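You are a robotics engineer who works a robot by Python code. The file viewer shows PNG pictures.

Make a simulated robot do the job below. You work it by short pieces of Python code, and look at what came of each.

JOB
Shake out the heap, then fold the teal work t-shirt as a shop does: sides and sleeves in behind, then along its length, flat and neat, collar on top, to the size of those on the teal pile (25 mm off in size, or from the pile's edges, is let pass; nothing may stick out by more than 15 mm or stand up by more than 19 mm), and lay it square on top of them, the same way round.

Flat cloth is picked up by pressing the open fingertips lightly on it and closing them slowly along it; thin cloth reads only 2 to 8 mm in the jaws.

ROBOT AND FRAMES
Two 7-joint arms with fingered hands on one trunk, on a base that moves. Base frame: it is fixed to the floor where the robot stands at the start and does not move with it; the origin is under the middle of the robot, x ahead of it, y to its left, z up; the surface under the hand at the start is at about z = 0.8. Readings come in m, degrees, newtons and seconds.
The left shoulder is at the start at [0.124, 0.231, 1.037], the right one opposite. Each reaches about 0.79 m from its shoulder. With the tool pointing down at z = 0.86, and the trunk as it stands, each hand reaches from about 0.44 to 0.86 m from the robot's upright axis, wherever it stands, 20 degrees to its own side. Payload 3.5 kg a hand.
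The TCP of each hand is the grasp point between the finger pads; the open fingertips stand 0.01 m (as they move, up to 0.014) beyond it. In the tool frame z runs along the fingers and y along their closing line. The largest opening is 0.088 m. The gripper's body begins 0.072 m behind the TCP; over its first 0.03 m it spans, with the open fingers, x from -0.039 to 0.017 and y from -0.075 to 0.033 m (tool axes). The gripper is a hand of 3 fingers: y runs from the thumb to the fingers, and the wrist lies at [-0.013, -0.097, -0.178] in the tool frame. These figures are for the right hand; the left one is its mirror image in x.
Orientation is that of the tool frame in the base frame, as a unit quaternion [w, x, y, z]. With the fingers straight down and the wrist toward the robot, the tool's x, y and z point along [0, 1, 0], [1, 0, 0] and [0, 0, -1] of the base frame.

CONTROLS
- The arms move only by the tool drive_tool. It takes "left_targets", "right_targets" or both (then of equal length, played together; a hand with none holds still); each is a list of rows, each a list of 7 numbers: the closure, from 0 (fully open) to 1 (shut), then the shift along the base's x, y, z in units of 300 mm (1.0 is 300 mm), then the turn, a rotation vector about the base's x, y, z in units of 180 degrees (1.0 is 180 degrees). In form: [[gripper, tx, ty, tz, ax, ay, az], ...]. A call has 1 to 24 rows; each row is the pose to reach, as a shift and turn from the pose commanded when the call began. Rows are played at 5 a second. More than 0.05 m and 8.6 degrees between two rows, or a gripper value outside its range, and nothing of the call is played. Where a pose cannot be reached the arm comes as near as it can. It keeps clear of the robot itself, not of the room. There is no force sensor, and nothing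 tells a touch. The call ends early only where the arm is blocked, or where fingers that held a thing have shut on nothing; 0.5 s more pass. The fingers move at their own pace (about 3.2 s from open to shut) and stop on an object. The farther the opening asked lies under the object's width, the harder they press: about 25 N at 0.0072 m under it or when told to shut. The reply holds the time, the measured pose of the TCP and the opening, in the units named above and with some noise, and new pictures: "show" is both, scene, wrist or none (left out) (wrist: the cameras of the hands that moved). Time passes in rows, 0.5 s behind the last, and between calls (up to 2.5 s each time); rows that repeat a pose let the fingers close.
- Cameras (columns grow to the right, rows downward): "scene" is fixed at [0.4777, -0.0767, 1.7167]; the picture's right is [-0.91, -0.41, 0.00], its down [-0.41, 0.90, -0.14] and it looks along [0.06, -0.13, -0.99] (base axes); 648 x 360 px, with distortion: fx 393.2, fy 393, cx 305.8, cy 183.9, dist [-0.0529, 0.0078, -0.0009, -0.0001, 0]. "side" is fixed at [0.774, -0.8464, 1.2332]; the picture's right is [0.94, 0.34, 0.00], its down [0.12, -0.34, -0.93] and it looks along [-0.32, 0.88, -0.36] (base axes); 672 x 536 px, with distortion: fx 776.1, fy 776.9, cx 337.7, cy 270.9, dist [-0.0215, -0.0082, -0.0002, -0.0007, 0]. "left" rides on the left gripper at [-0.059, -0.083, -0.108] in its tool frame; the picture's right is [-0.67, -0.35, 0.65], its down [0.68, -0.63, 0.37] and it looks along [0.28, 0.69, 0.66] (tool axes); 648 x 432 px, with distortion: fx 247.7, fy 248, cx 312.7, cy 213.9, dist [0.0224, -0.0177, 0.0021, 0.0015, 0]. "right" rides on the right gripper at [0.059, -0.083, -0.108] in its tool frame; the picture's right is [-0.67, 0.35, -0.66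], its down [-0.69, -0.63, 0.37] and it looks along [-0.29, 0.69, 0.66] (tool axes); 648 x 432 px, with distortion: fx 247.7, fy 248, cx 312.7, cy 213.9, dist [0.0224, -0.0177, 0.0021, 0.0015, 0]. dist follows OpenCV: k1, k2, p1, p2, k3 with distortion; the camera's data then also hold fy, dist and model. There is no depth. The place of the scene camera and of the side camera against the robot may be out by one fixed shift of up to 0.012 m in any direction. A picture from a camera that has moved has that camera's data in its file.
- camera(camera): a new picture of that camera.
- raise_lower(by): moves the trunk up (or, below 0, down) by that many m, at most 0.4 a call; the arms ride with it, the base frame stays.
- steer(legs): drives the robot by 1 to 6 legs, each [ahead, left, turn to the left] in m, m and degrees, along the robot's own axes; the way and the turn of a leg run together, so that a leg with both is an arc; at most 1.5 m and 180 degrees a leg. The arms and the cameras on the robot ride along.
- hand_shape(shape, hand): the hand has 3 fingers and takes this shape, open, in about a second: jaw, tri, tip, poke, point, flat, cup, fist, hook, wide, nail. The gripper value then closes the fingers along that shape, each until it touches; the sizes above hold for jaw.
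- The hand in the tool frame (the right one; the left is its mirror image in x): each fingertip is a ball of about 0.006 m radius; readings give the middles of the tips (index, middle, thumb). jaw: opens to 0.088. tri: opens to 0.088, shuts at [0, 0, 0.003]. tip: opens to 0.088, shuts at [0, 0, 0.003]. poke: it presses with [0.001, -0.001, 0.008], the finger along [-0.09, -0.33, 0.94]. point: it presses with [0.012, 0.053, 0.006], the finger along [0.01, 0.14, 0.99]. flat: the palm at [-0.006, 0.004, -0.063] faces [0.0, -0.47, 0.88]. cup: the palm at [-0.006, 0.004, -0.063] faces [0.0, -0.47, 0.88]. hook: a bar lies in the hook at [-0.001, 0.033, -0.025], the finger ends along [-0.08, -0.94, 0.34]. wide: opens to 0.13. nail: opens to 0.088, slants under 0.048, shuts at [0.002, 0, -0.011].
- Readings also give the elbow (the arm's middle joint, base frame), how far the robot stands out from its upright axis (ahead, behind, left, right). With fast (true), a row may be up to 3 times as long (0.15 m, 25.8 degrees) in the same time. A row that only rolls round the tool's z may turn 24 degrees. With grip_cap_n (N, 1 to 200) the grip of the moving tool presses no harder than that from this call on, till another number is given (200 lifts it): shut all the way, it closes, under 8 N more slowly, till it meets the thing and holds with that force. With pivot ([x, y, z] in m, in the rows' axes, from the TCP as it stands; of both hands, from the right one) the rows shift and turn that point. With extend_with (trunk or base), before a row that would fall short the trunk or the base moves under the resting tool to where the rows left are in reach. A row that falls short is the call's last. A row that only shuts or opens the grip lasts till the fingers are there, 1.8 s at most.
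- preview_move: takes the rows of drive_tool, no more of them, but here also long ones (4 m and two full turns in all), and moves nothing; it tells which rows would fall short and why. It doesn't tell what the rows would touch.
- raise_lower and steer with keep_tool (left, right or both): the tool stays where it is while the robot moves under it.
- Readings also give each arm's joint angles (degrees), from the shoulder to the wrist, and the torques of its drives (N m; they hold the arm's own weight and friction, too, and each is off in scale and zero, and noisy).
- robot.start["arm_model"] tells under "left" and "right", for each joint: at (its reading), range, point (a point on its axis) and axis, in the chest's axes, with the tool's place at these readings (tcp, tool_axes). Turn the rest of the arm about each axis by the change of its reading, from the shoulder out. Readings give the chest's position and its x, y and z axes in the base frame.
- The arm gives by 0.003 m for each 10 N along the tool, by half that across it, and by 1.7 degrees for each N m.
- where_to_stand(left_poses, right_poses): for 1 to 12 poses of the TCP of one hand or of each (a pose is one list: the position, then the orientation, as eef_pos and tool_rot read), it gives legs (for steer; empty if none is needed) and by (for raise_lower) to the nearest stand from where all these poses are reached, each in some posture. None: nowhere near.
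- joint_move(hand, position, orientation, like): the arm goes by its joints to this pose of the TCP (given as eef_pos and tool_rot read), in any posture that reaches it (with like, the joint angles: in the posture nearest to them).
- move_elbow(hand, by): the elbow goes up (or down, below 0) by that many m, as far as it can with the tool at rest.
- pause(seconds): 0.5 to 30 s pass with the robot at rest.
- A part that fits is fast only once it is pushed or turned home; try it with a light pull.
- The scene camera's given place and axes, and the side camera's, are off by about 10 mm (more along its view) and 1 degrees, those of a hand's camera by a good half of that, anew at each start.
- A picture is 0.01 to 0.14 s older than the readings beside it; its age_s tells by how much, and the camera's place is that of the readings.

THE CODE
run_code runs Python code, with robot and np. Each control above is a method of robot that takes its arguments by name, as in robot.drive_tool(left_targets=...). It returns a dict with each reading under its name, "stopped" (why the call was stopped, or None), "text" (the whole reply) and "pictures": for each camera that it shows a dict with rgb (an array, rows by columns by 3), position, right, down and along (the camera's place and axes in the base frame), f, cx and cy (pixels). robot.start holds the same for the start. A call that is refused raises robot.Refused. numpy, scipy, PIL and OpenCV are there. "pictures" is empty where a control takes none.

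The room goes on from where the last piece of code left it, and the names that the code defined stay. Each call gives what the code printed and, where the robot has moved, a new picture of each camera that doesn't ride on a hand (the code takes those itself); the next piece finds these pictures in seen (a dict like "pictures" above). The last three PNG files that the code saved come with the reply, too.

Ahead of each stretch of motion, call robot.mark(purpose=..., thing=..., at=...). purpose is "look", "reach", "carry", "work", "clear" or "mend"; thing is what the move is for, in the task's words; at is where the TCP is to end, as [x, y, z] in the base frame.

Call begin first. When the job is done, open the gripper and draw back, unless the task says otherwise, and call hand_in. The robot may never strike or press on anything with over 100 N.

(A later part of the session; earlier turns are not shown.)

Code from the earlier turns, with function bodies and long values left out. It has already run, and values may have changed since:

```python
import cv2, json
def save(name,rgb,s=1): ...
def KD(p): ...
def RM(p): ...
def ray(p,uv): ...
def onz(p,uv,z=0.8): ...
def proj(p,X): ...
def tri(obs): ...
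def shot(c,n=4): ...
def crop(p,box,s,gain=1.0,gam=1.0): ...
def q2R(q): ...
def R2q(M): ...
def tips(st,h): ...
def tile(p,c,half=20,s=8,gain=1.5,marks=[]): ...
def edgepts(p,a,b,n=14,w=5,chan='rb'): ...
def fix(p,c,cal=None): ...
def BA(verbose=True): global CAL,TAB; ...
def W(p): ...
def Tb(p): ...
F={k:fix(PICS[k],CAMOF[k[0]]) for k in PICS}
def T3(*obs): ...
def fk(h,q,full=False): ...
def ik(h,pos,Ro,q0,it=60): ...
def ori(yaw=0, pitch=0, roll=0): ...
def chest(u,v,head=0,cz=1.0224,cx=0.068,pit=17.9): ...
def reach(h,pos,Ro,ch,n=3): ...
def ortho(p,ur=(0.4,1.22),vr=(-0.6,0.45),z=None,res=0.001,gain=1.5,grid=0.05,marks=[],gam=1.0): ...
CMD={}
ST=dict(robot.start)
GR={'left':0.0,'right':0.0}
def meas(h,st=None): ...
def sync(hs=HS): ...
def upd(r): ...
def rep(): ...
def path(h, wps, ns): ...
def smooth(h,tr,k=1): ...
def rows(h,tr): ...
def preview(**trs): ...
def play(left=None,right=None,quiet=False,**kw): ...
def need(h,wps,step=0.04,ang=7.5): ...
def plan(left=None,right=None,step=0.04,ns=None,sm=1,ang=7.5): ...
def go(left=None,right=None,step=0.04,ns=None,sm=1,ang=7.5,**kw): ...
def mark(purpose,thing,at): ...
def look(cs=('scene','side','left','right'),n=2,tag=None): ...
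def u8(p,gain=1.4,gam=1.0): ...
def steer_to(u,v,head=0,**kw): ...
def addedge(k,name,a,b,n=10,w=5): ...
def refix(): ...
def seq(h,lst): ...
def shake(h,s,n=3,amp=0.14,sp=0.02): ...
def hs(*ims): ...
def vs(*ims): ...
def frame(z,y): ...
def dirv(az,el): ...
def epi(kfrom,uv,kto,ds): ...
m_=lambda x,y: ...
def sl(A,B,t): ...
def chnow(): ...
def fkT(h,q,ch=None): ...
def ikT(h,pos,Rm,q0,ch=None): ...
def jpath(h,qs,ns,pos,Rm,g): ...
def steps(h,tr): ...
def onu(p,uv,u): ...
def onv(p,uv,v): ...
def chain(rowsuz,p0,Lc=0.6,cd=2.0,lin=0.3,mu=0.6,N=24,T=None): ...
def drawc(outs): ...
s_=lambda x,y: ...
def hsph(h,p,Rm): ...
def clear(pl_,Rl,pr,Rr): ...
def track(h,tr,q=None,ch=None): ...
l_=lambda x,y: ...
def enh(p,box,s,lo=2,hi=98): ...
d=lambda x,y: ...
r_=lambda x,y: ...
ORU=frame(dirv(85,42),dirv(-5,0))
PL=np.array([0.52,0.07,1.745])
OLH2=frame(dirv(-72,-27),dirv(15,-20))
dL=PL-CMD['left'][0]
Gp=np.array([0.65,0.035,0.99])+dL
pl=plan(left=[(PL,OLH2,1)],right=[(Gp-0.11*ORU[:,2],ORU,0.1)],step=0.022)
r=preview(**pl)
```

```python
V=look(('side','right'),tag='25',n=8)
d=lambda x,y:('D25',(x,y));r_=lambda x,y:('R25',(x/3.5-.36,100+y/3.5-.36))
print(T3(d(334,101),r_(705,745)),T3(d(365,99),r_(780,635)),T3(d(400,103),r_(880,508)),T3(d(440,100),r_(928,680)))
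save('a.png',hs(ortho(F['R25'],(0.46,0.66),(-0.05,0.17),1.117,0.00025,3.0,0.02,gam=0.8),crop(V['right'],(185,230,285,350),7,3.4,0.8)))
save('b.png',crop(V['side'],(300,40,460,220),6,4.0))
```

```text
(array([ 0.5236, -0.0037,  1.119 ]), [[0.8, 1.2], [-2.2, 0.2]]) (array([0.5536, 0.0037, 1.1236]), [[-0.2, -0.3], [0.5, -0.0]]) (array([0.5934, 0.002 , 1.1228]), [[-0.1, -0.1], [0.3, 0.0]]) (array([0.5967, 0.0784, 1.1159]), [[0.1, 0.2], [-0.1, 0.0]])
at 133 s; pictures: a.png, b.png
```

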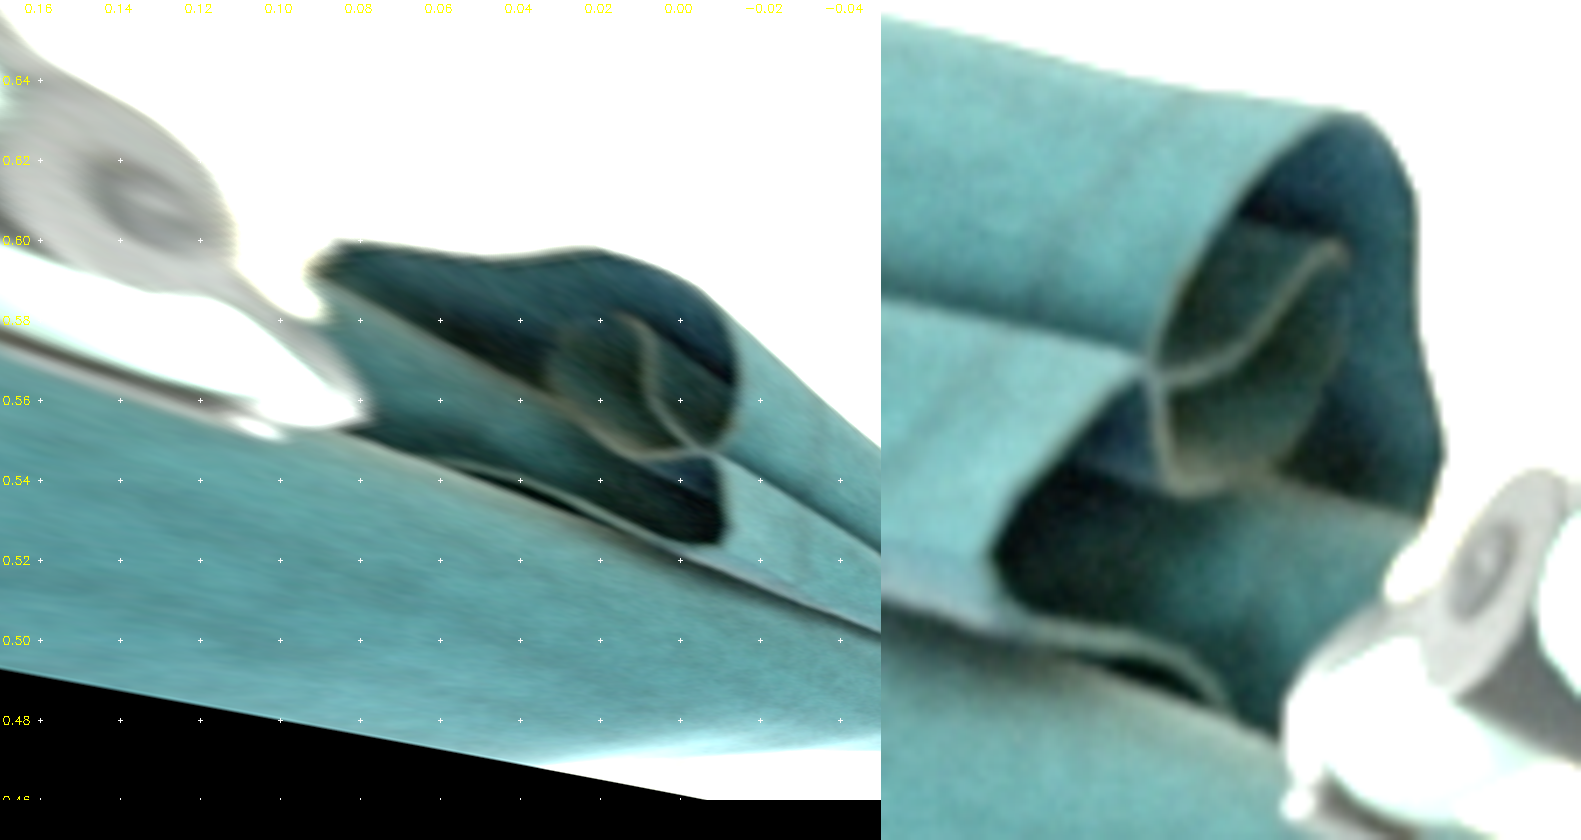

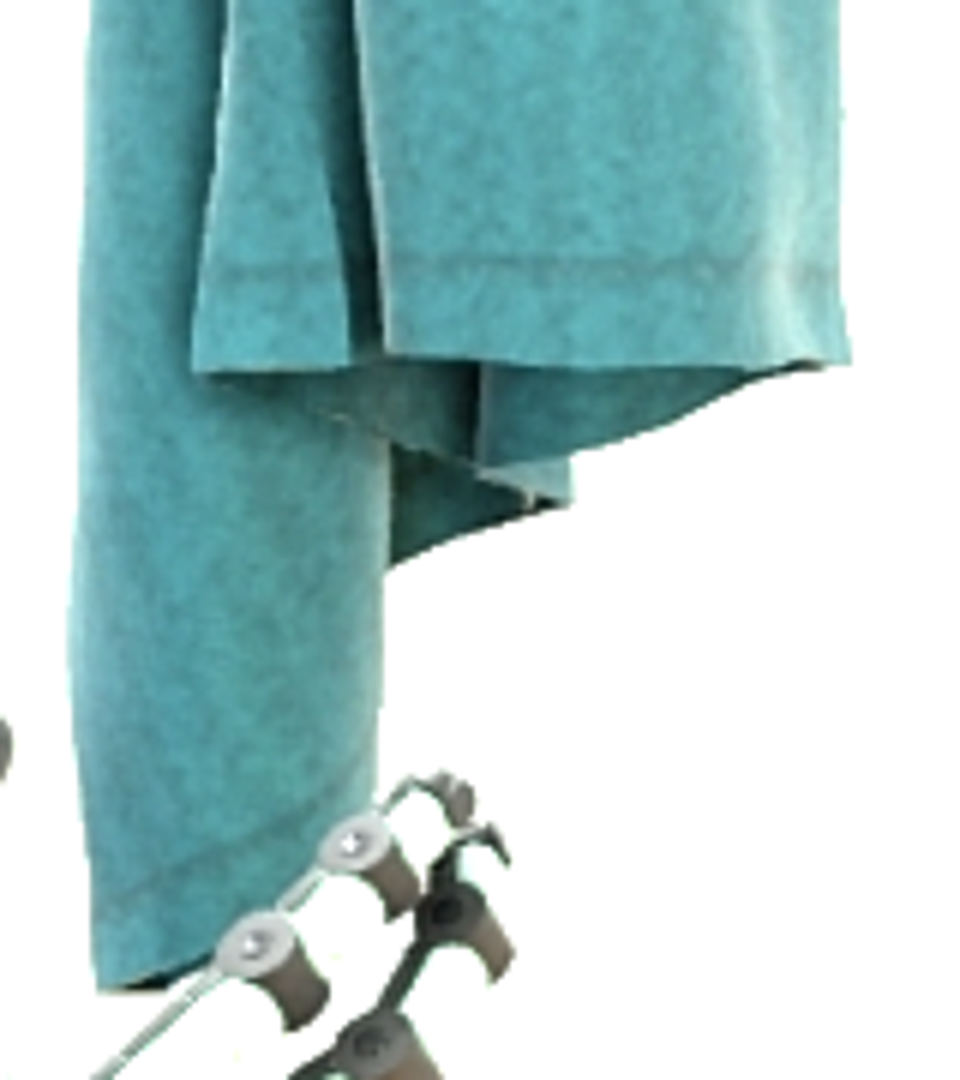

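```python
ORU2=frame(dirv(94,40),dirv(4,0))
mark('reach','hem of the teal work t-shirt, at the first fold line',[0.577,0.051,1.137])
pl=plan(right=[([0.563,-0.025,1.125],ORU2,0.0),([0.568,0.003,1.137],None,0.05),([0.577,0.051,1.137],None,0.25)],ns=[4,3,5],sm=1)
r=preview(**pl)
if 'every row' in r['text']:
    play(**pl)
    V=look(('side','right'),tag='26',n=2)
    save('a.png',hs(crop(V['right'],(100,130,400,432),3.2,2.6,0.9),crop(V['side'],(280,20,480,220),3.8,3.5)))
```

```text
every row is in reach
right fingertips at the last pose, as now bent (base frame): [[0.616, -0.097, 1.144], [0.618, -0.087, 1.134], [0.525, -0.079, 1.14]]
t 136.7 stopped None base [0.0846 0.0664] 0.2 chest [0.0567 0.0643 1.3577] 0.2 [-0.431, 0.023]
left [0.5182 0.0711 1.7471] err mm [-1.8  1.1  2.1] deg 0.4 open 0.0 q [130.5, 41.8, -45.5, 59.1, 121.5, -112.0, 148.0] elb [0.31 0.34 1.61]
right [0.5753 0.0505 1.1378] err mm [-1.7 -0.5  0.8] deg 0.4 open 0.0185 q [17.6, -2.1, -8.8, 66.5, 157.0, -58.8, 0.2] elb [ 0.21 -0.15  1.08]
at 137 s; pictures: scene, side, a.png
```

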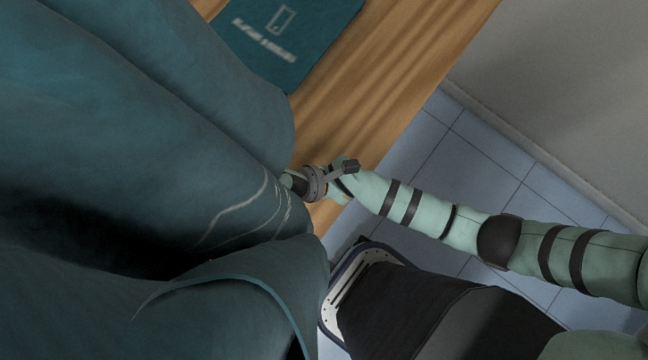

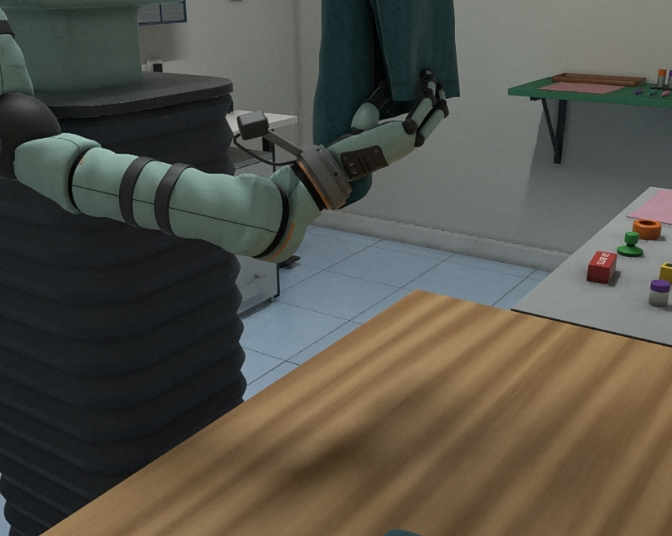

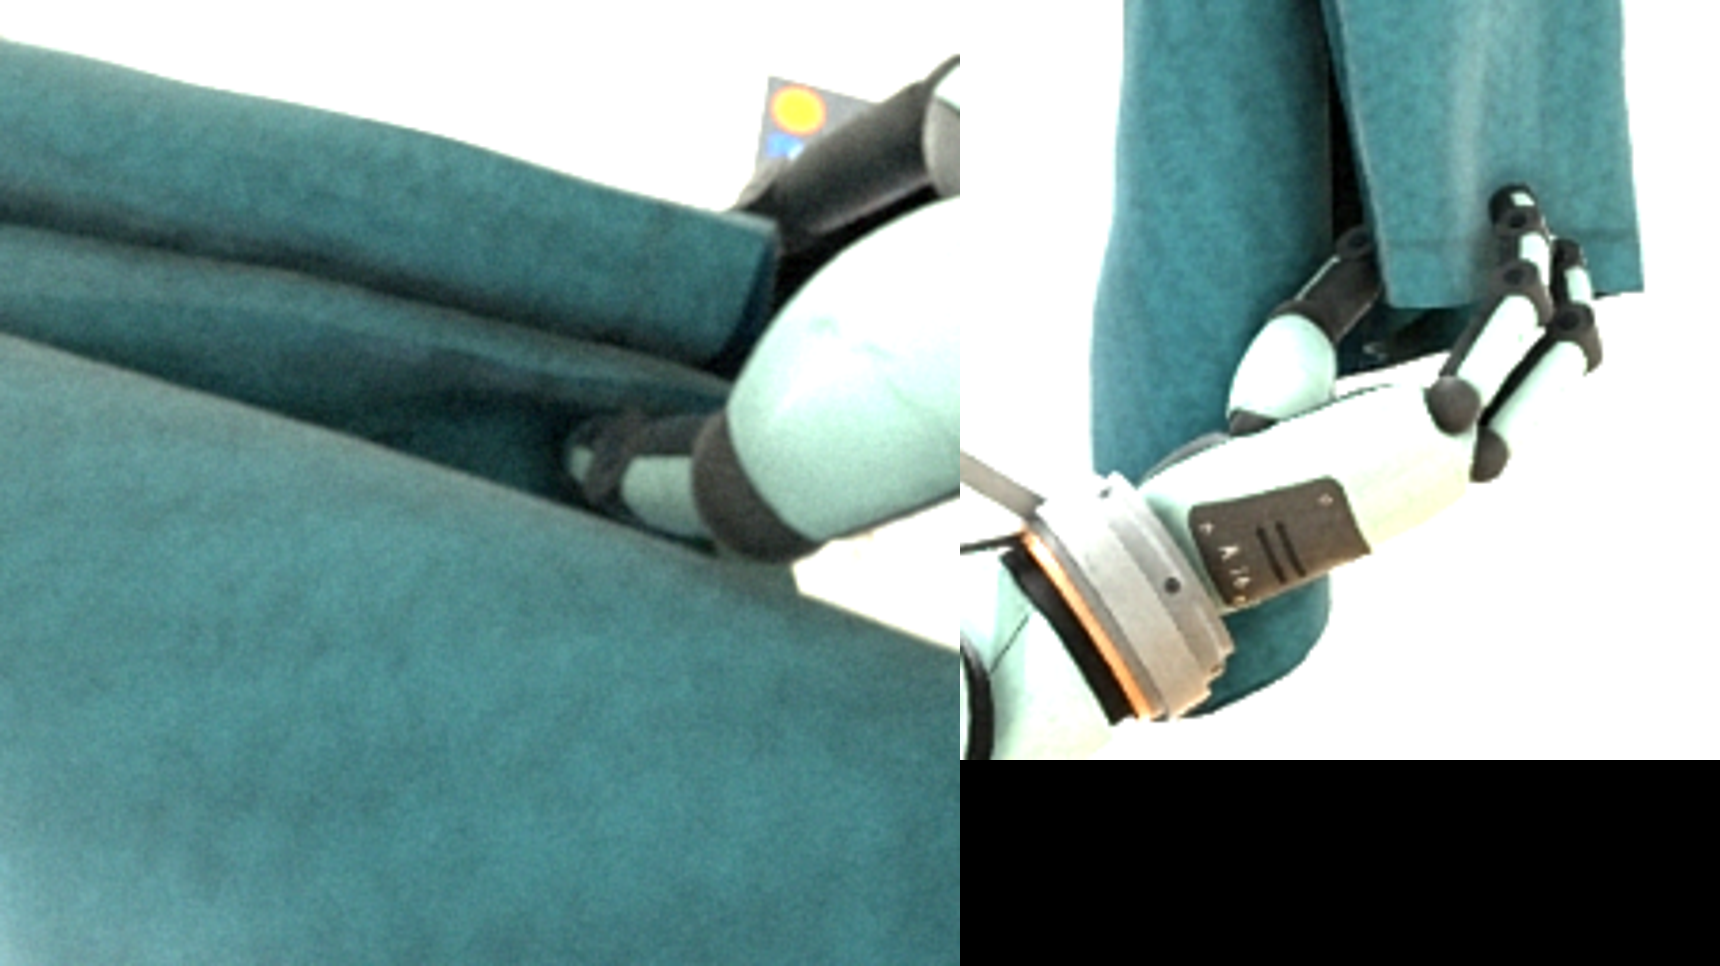

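```python
r=robot.pause(seconds=0.5);upd(r)
print(ST['right_opening'],ST['right_fingertips'],Tb(tips(ST,'right')))
V=look(('side','right'),tag='27',n=4)
d=lambda x,y:('D27',(280+(x-960)/3.8-.37,20+y/3.8-.37));r_=lambda x,y:('R27',(100+x/3.2-.34,130+y/3.2-.34))
print(T3(d(1392,305),r_(715,360)),T3(d(1470,307),r_(775,218)))
print([Tb(onz(F['D27'],[d(1642,291)[1]],z)) for z in(1.118,1.122)],onv(F['D27'],[d(1642,291)[1]],0.1))
save('a.png',hs(crop(V['right'],(200,170,380,340),5,3.4,0.8),crop(V['side'],(340,40,480,160),6,4.0,0.9)))
```

```text
0.0158 [[0.0048, 0.0138, 0.0029], [-0.0087, 0.0135, 0.0029], [-0.0005, -0.014, 0.0032]] [[0.5891 0.0506 1.1435]
 [0.5882 0.0591 1.1331]
 [0.5611 0.0523 1.1397]]
(array([0.5715, 0.0268, 1.1224]), [[-0.3, -1.7], [3.7, 0.4]]) (array([0.5973, 0.0218, 1.1231]), [[-0.0, -0.3], [0.7, 0.1]])
[array([[0.6077, 0.0995, 1.118 ]]), array([[0.6199, 0.0737, 1.122 ]])] [[0.6074 0.1    1.1179]]
at 139 s; pictures: scene, side, a.png
```

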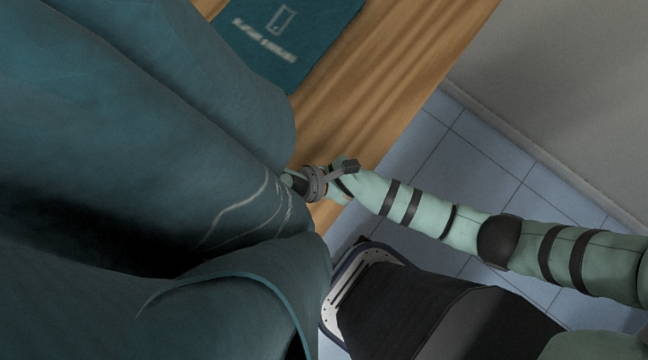

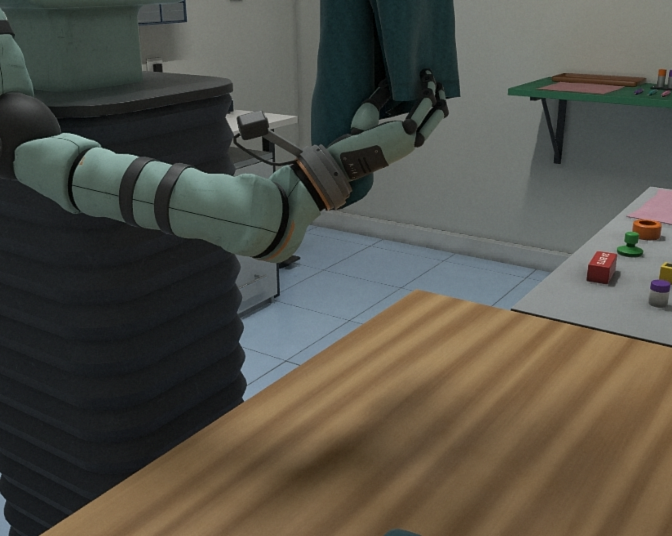

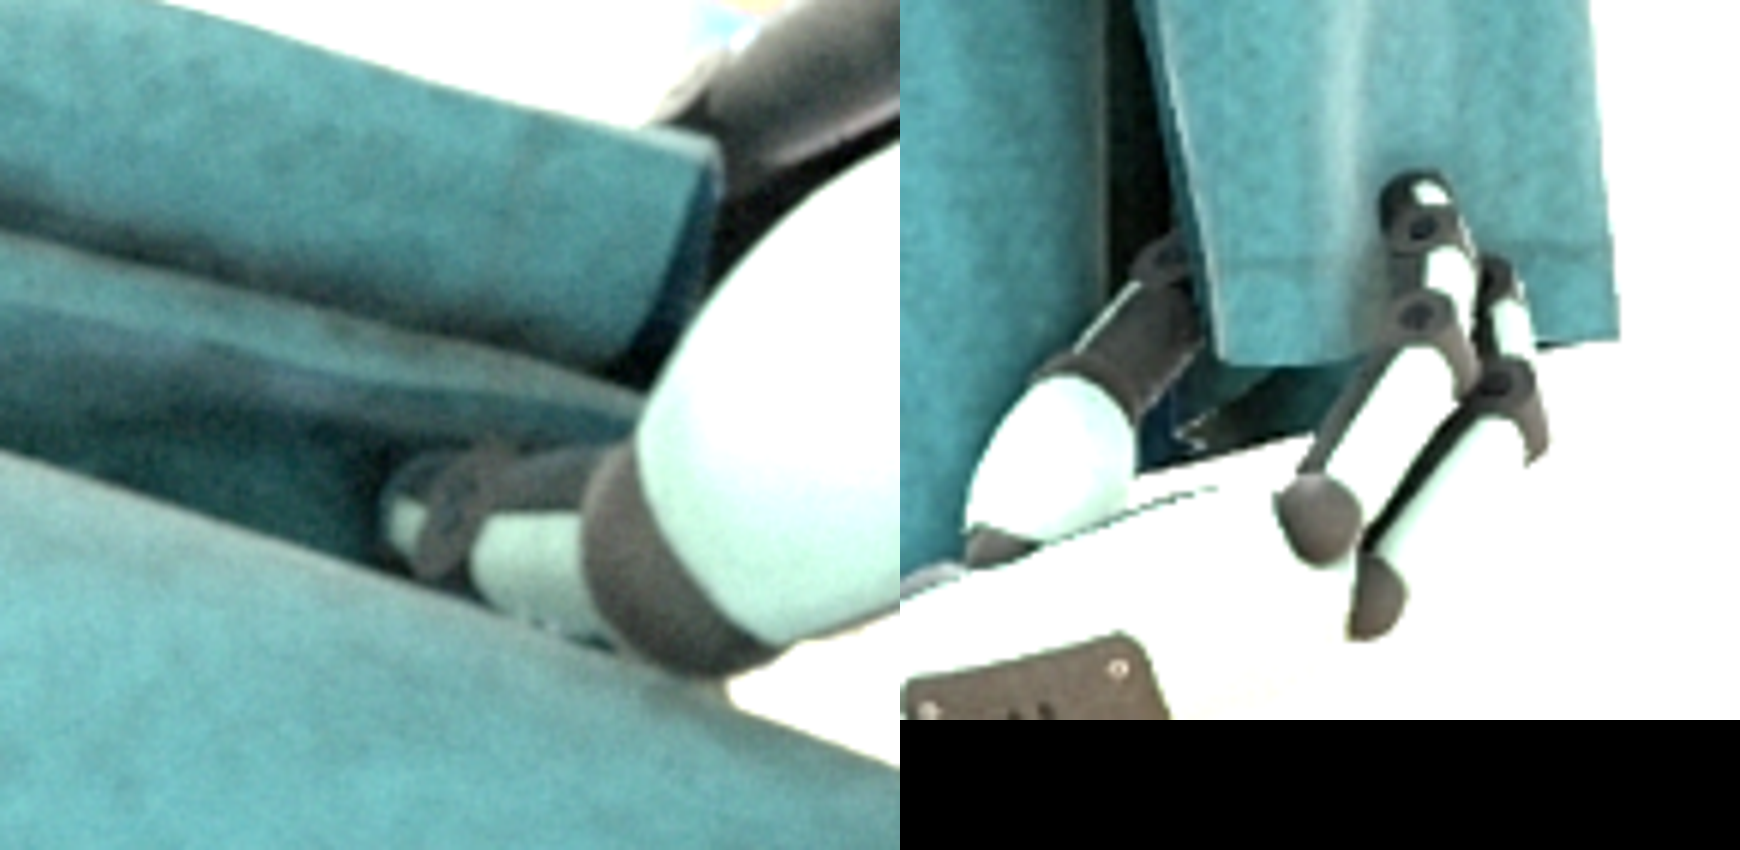

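```python
mark('mend','hem of the teal work t-shirt: open to take it deeper',[0.585,0.055,1.137])
GR['right']=0.0
go(right=[([0.585,0.055,1.137],None,0.0),(None,None,0.0)],ns=[6,1],sm=0)
upd(robot.pause(seconds=1.0))
print(ST['right_opening'],Tb(tips(ST,'right')))
V=look(('side','right'),tag='28',n=3)
save('a.png',hs(crop(V['right'],(160,150,400,400),3.6,3.0,0.8),crop(V['side'],(320,40,490,170),5,4.0,0.9)))
```

```text
t 140.3 stopped None base [0.0846 0.0664] 0.2 chest [0.0568 0.0642 1.3577] 0.2 [-0.431, 0.023]
left [0.5182 0.071  1.7471] err mm [-1.8  1.   2.1] deg 0.4 open 0.0 q [130.5, 41.8, -45.5, 59.1, 121.5, -112.0, 148.0] elb [0.31 0.34 1.61]
right [0.5835 0.0549 1.1384] err mm [-1.5 -0.1  1.4] deg 0.4 open 0.0818 q [19.5, -2.7, -8.1, 63.9, 157.3, -59.5, -0.3] elb [ 0.22 -0.15  1.08]
0.0818 [[0.6317 0.0568 1.1442]
 [0.633  0.0664 1.1335]
 [0.5331 0.0524 1.1395]]
at 143 s; pictures: scene, side, a.png
```

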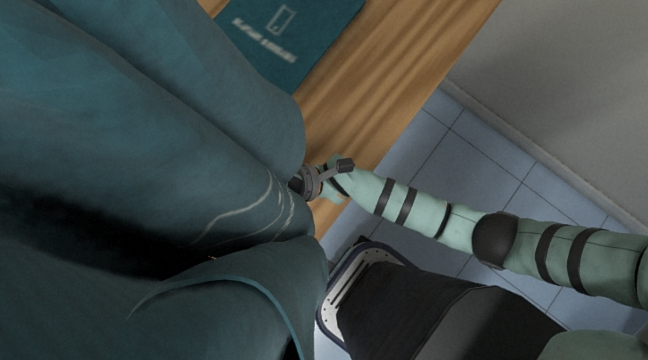

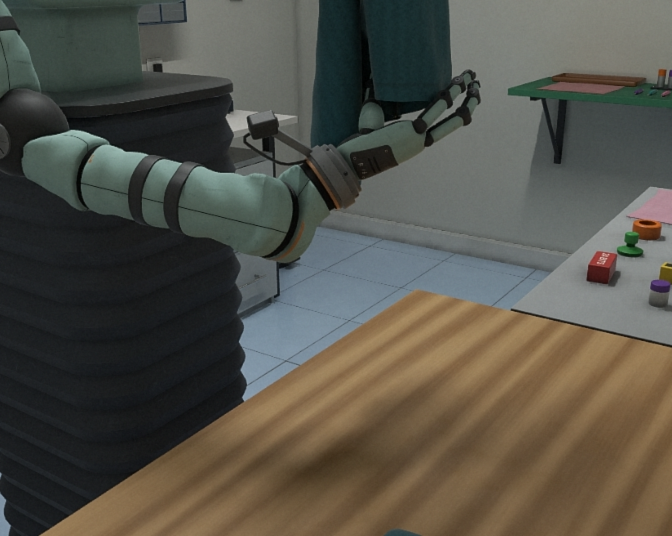

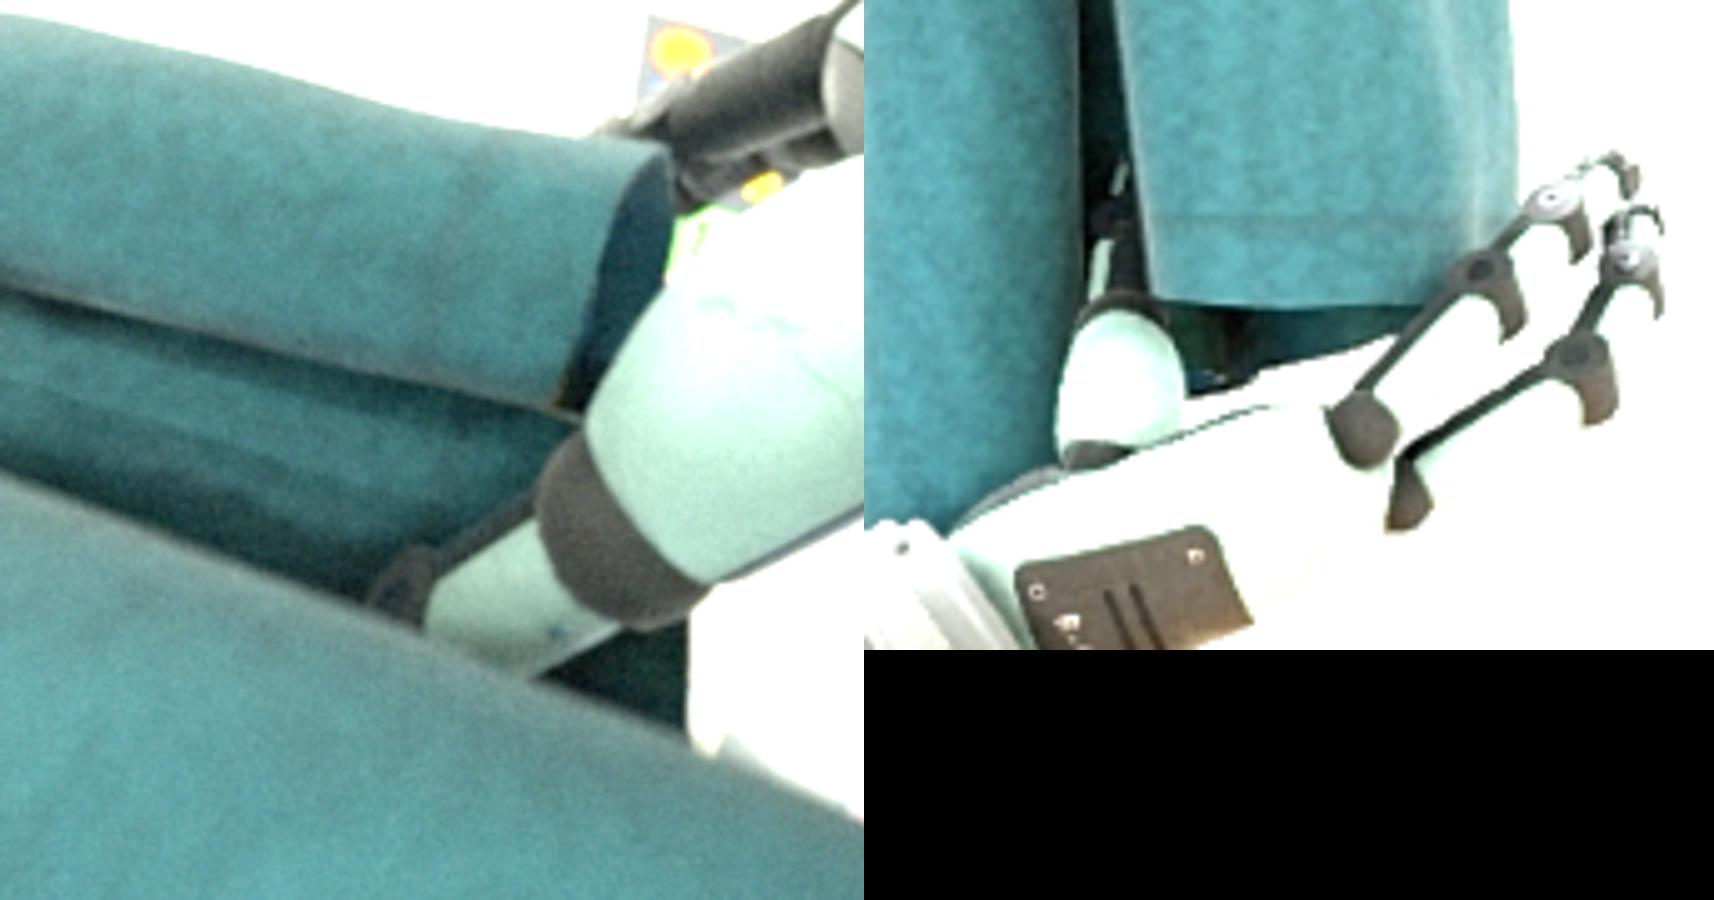

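```python
V=look(('side','right'),tag='29',n=8)
d=lambda x,y:('D29',(320+(x-864)/5-.4,40+y/5-.4));r_=lambda x,y:('R29',(160+x/3.6-.36,150+y/3.6-.36))
print(T3(d(1152,298),r_(552,405)),T3(d(1340,308),r_(662,145)))
def gry(p,box,s,lo,hi):
    x0,y0,x1,y1=box;a=p['rgb'][y0:y1,x0:x1].astype(np.float32);g=(a[...,1]+a[...,2])/2
    g=cv2.resize(np.clip((g-lo)/(hi-lo),0,1)*255,None,fx=s,fy=s,interpolation=cv2.INTER_CUBIC)
    return np.repeat(np.clip(g,0,255).astype(np.uint8)[...,None],3,2)
save('a.png',gry(V['right'],(0,100,400,400),3.6,5,70))
save('b.png',gry(V['side'],(330,0,470,140),7,3,45))
```

```text
(array([0.5595, 0.0168, 1.1224]), [[-0.1, -0.5], [1.5, 0.2]]) (array([0.6011, 0.0168, 1.1231]), [[0.0, -0.1], [0.4, 0.0]])
at 147 s; pictures: a.png, b.png
```

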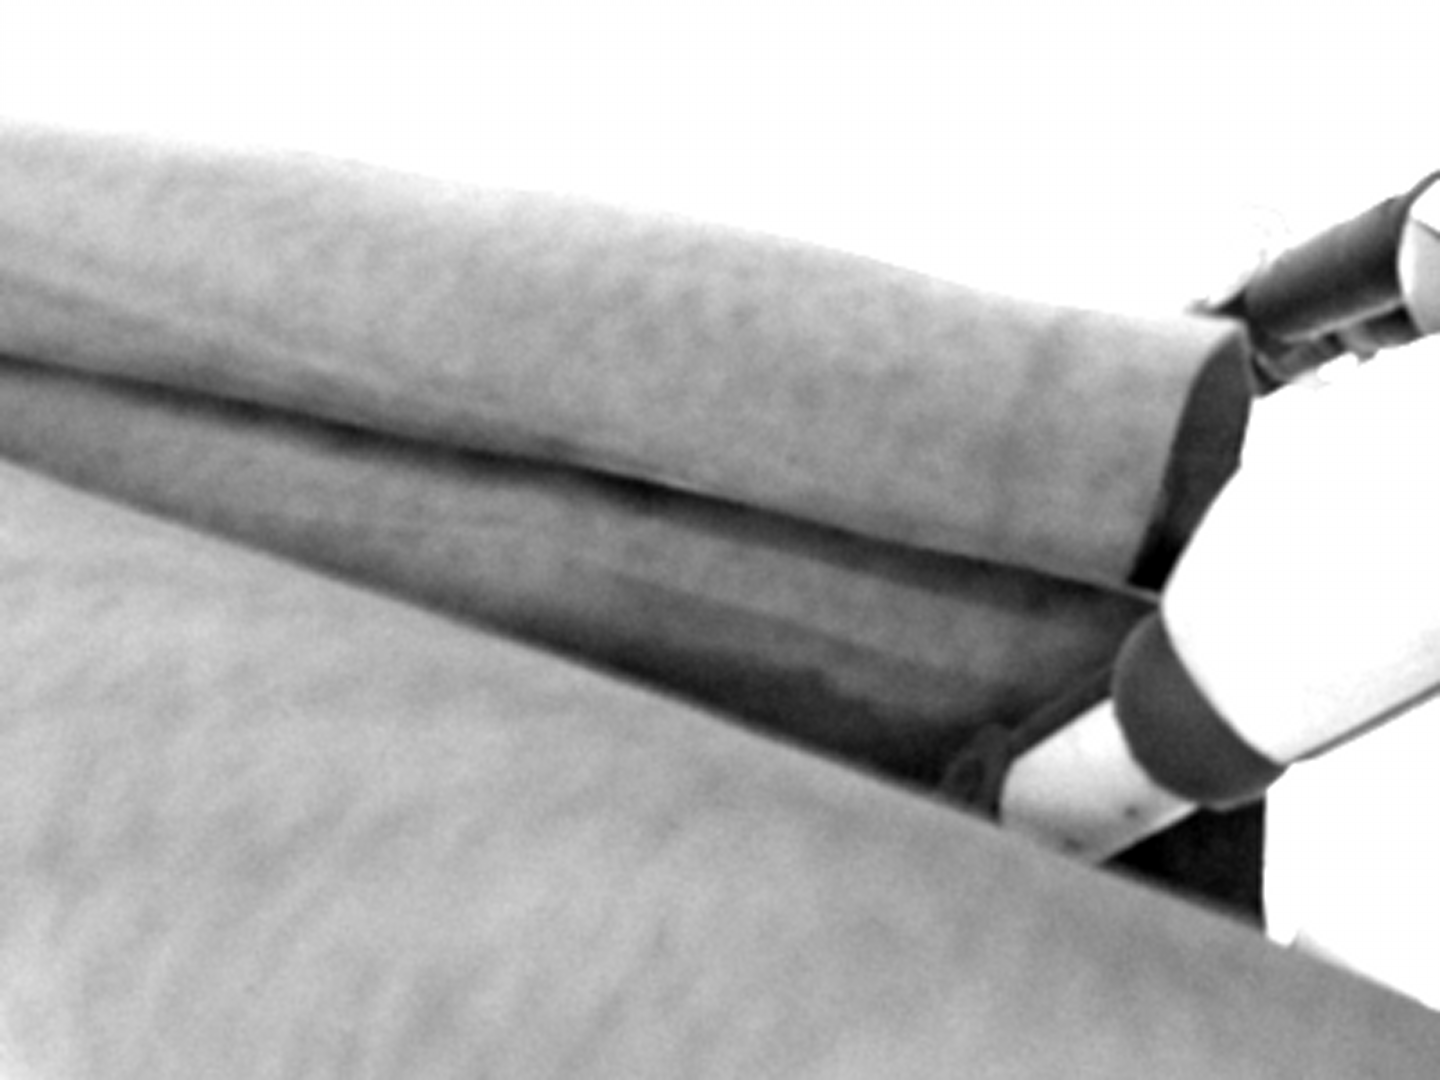

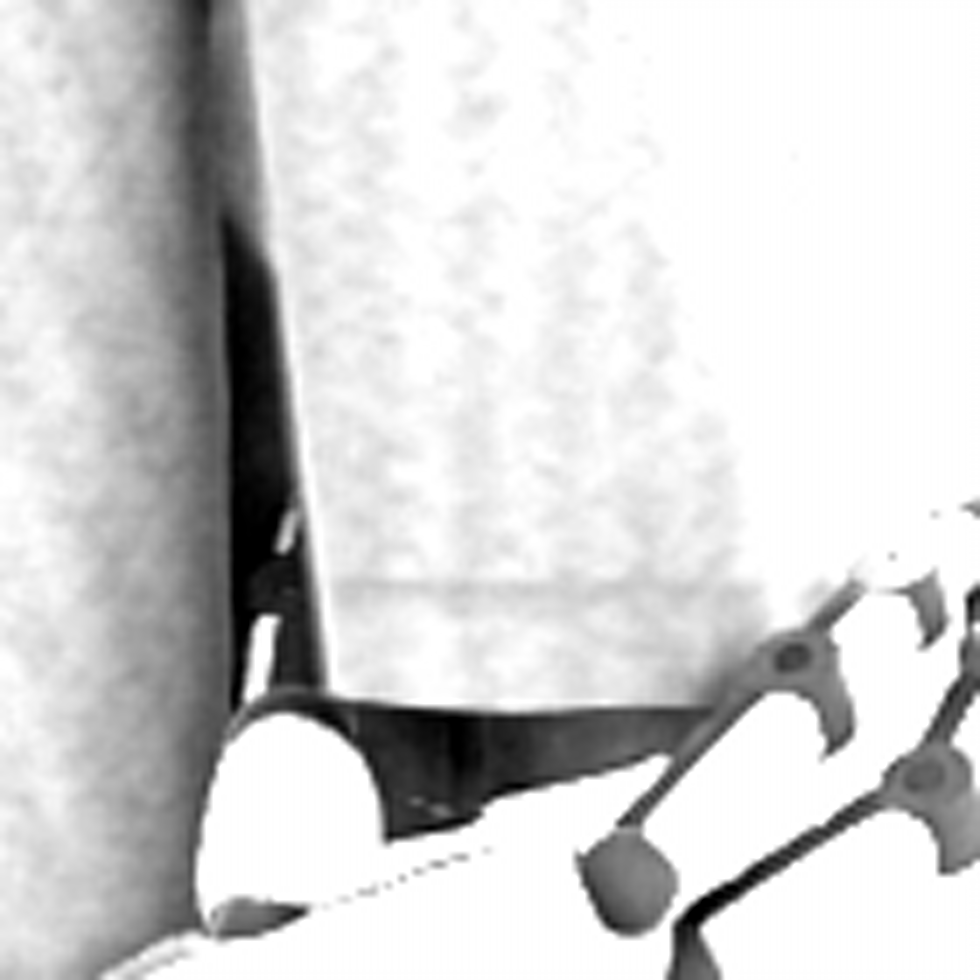

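```python
ORU3=frame(dirv(80,44),dirv(-10,0))
mark('look','hem of the teal work t-shirt',[0.56,-0.025,1.055])
pl=plan(right=[([0.583,0.035,1.10],None,0.0),([0.56,-0.025,1.055],ORU3,0.0)],ns=[3,4])
r=preview(**pl)
if 'every row' in r['text']:
    play(**pl);upd(robot.pause(seconds=1.5))
    V=look(('side','right'),tag='30',n=5)
    save('a.png',hs(ortho(F['R30'],(0.46,0.66),(-0.05,0.17),1.12,0.0003,3.0,0.02,gam=0.8),crop(V['right'],(130,190,290,360),5,3.4,0.8)))
    save('b.png',crop(V['side'],(300,40,460,220),5,4.0))
```

```text
every row is in reach
right fingertips at the last pose, as now bent (base frame): [[0.58, -0.178, 1.062], [0.586, -0.17, 1.052], [0.491, -0.137, 1.057]]
t 149.0 stopped None base [0.0846 0.0664] 0.2 chest [0.0564 0.0641 1.3578] 0.2 [-0.431, 0.023]
left [0.5182 0.0708 1.7471] err mm [-1.8  0.8  2.1] deg 0.4 open 0.0 q [130.5, 41.8, -45.5, 59.1, 121.5, -112.0, 148.0] elb [0.31 0.34 1.61]
right [ 0.5583 -0.0258  1.0558] err mm [-1.7 -0.8  0.8] deg 0.4 open 0.0818 q [14.2, -6.6, 7.7, 51.7, 164.9, -78.3, -6.4] elb [ 0.2  -0.14  1.07]
at 153 s; pictures: scene, side, a.png, b.png
```

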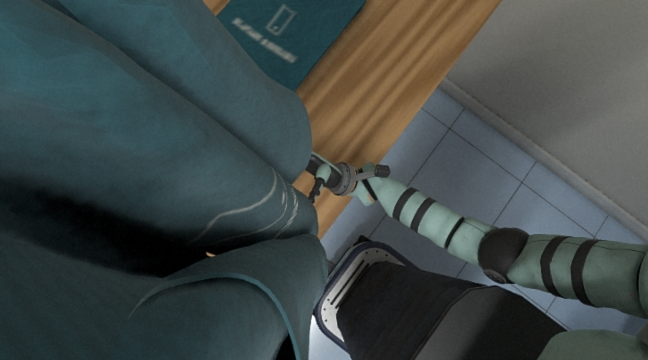

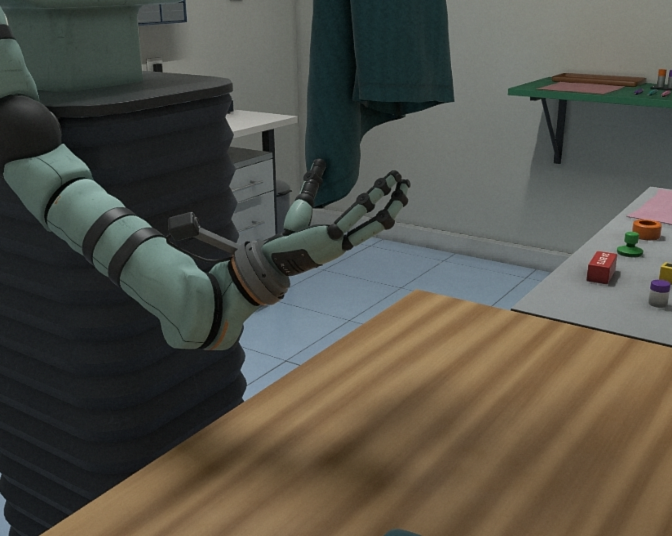

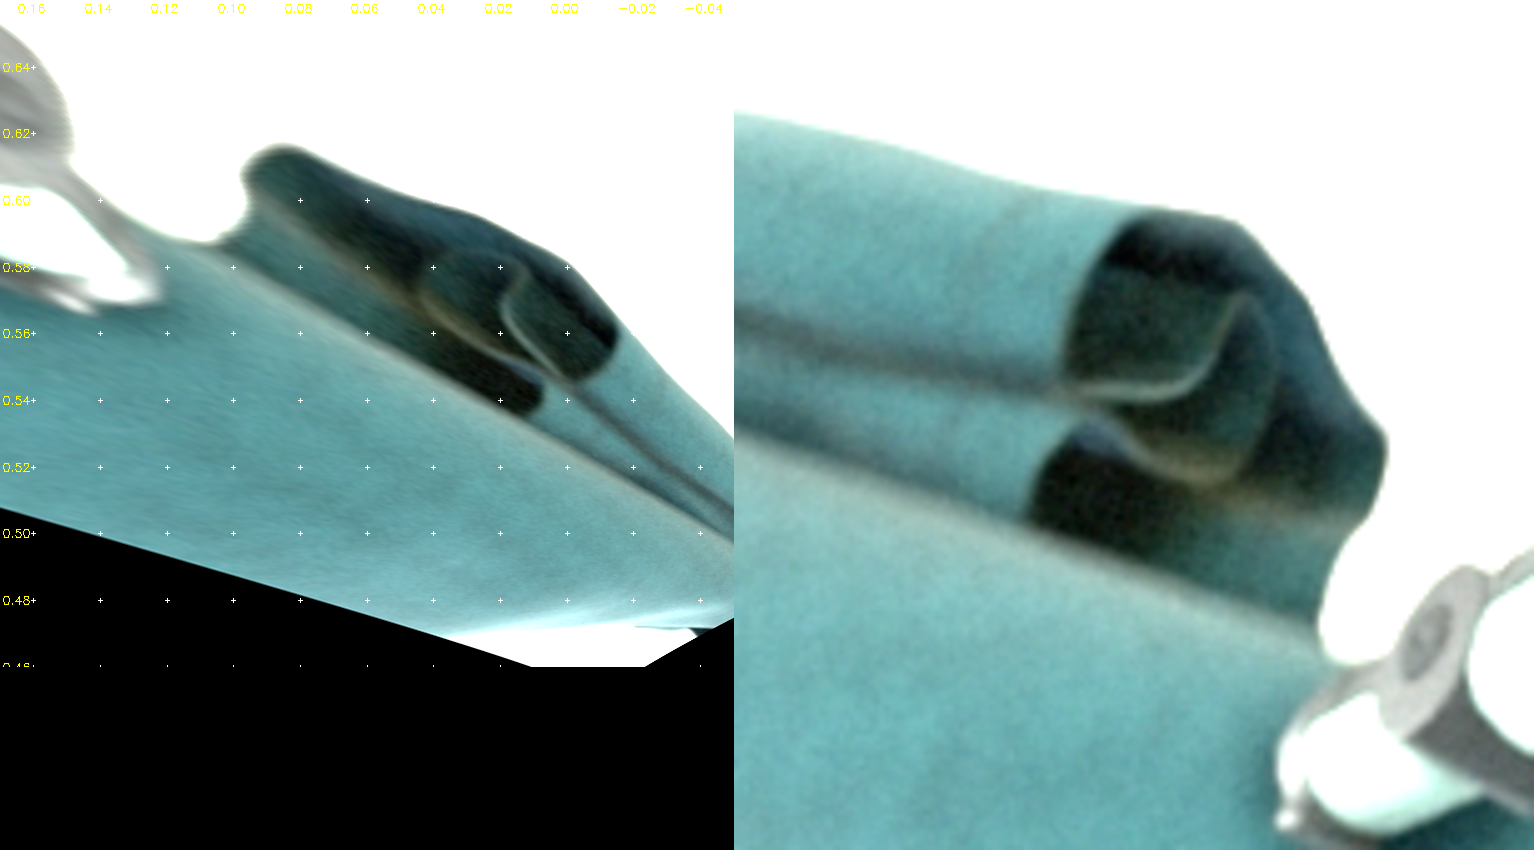

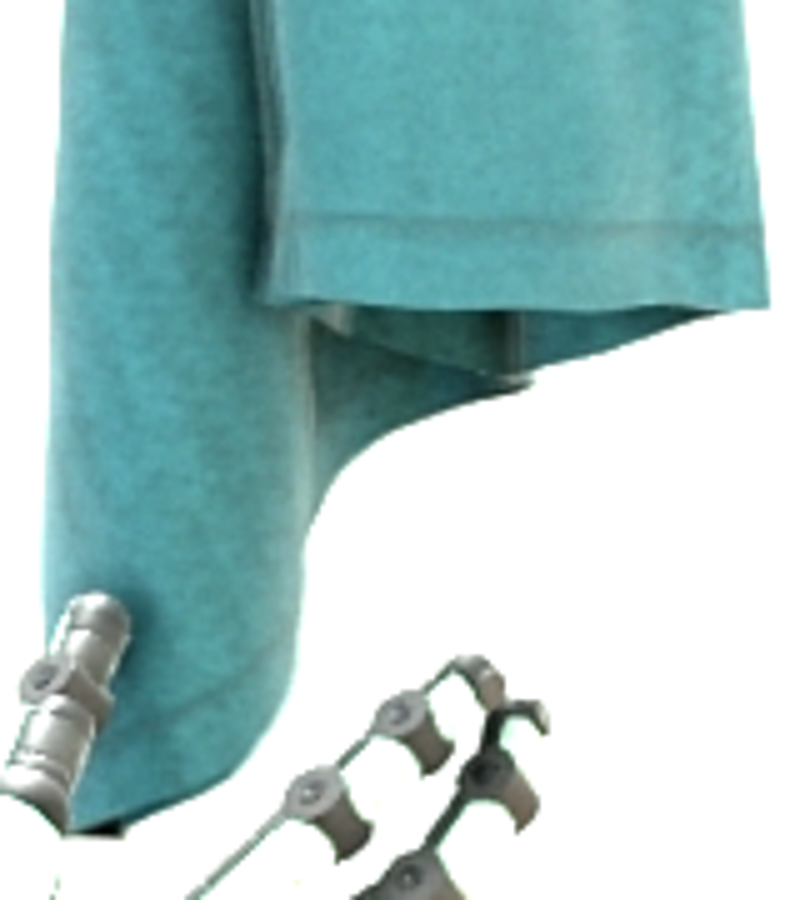

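```python
d=lambda x,y:('D30',(300+x/5-.4,40+y/5-.4));r_=lambda x,y:('R30',(130+(x-734)/5-.4,190+y/5-.4))
print(T3(d(285,300),r_(1060,385)),T3(d(258,302),r_(1030,505)),T3(d(768,307),r_(1386,440)),T3(d(520,310),r_(1238,222)))
for z in(1.1225,):
    print(Tb(onz(F['R30'],[r_(*q)[1] for q in[(1238,222),(1135,212),(1080,280),(1060,385),(1120,393),(1185,392),(1243,295),(1275,380),(1215,483),(1100,415),(1045,465),(1030,510)]],z))[:,:2].round(4).tolist())
for az in(80,90,100):
    for el in(45,52,60):
        Rm=frame(dirv(az,el),dirv(az-90,0))
        print(az,el,[np.round(x,3) for x in track('right',plan(right=[([0.553,0.0,1.10],Rm,0.7),([0.553,0.006,1.137],Rm,0.7)])['right'])[:2]])
```

```text
(array([0.5461, 0.0011, 1.1222]), [[0.2, 0.3], [-0.5, -0.0]]) (array([0.5346, 0.0099, 1.1195]), [[0.6, 0.8], [-1.6, 0.0]]) (array([0.6118, 0.0771, 1.1167]), [[-0.2, -0.4], [0.5, -0.0]]) (array([0.5916, 0.0091, 1.1253]), [[-1.6, -2.5], [3.7, 0.1]])
[[0.584, 0.0025], [0.5646, -0.0135], [0.5535, -0.0104], [0.5467, 0.0018], [0.5554, 0.0118], [0.567, 0.0227], [0.5827, 0.0162], [0.5874, 0.0395], [0.5696, 0.0461], [0.5514, 0.0121], [0.5414, 0.0113], [0.5376, 0.0157]]
80 45 [array([  7.409, -11.707,   2.313,  75.373, 151.899, -59.402,  -3.259]), np.float64(0.0)]
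80 52 [array([  9.655, -16.725,   8.229,  70.009, 155.025, -67.556,  -0.951]), np.float64(0.0)]
80 60 [array([ 12.657, -20.   ,  12.627,  63.832, 161.   , -75.01 ,   0.606]), np.float64(0.002)]
90 45 [array([ 10.958,  -6.312,   0.247,  71.771, 153.526, -64.892,   6.558]), np.float64(0.0)]
90 52 [array([ 12.377, -11.571,   5.839,  67.188, 155.8  , -71.695,   9.007]), np.float64(0.0)]
90 60 [array([ 15.21 , -18.595,  15.885,  61.945, 155.55 , -80.715,  14.165]), np.float64(0.0)]
100 45 [array([ 15.313,  -2.588,  -0.369,  66.534, 155.351, -73.173,  16.462]), np.float64(0.0)]
100 52 [array([ 16.119,  -8.159,   5.797,  62.787, 156.14 , -78.963,  19.693]), np.float64(0.0)]
100 60 [array([ 17.866, -14.743,  14.734,  58.692, 155.758, -85.871,  24.426]), np.float64(0.0)]
at 153 s; pictures: none, as the robot has not moved
```

```python
ORU4=frame(dirv(98,55),dirv(8,0))
mark('reach','hem of the teal work t-shirt, next to the side seam',[0.551,0.003,1.137])
GR['right']=0.72
pl=plan(right=[([0.551,-0.008,1.095],ORU4,0.72),(None,None,0.72)],ns=[8,1],sm=0)
r=preview(**pl)
if 'every row' in r['text']:
    play(**pl)
    print(ST['right_opening'],Tb(tips(ST,'right')))
    V=look(('side','right'),tag='31',n=2)
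    uv=proj(V['right'],W([[0.5467,0.0018,1.1225],[0.5646,-0.0135,1.1225],[0.584,0.0025,1.1225],[0.567,0.0227,1.1225]]))
    a=crop(V['right'],(170,170,400,380),4,3.0,0.8)
    for q in uv: cv2.drawMarker(a,(int((q[0]-170+.5)*4),int((q[1]-170+.5)*4)),(255,0,0),0,12,1)
    save('a.png',hs(a,crop(V['side'],(310,40,480,200),4.5,3.5)))
```

```text
every row is in reach
right fingertips at the last pose, as now bent (base frame): [[0.579, -0.146, 1.101], [0.582, -0.134, 1.094], [0.482, -0.133, 1.097]]
t 154.9 stopped None base [0.0846 0.0664] 0.2 chest [0.0568 0.0643 1.3578] 0.2 [-0.431, 0.023]
left [0.5184 0.0711 1.747 ] err mm [-1.6  1.1  2. ] deg 0.4 open 0.0 q [130.5, 41.8, -45.5, 59.1, 121.5, -112.0, 148.0] elb [0.31 0.34 1.61]
right [ 0.5495 -0.0086  1.0964] err mm [-1.5 -0.6  1.4] deg 0.4 open 0.0242 q [17.7, -7.3, 7.6, 51.5, 164.9, -88.2, 16.1] elb [ 0.21 -0.13  1.08]
0.0242 [[ 0.5679 -0.0085  1.1018]
 [ 0.5665  0.0027  1.0937]
 [ 0.5306 -0.0095  1.0989]]
at 155 s; pictures: scene, side, a.png
```

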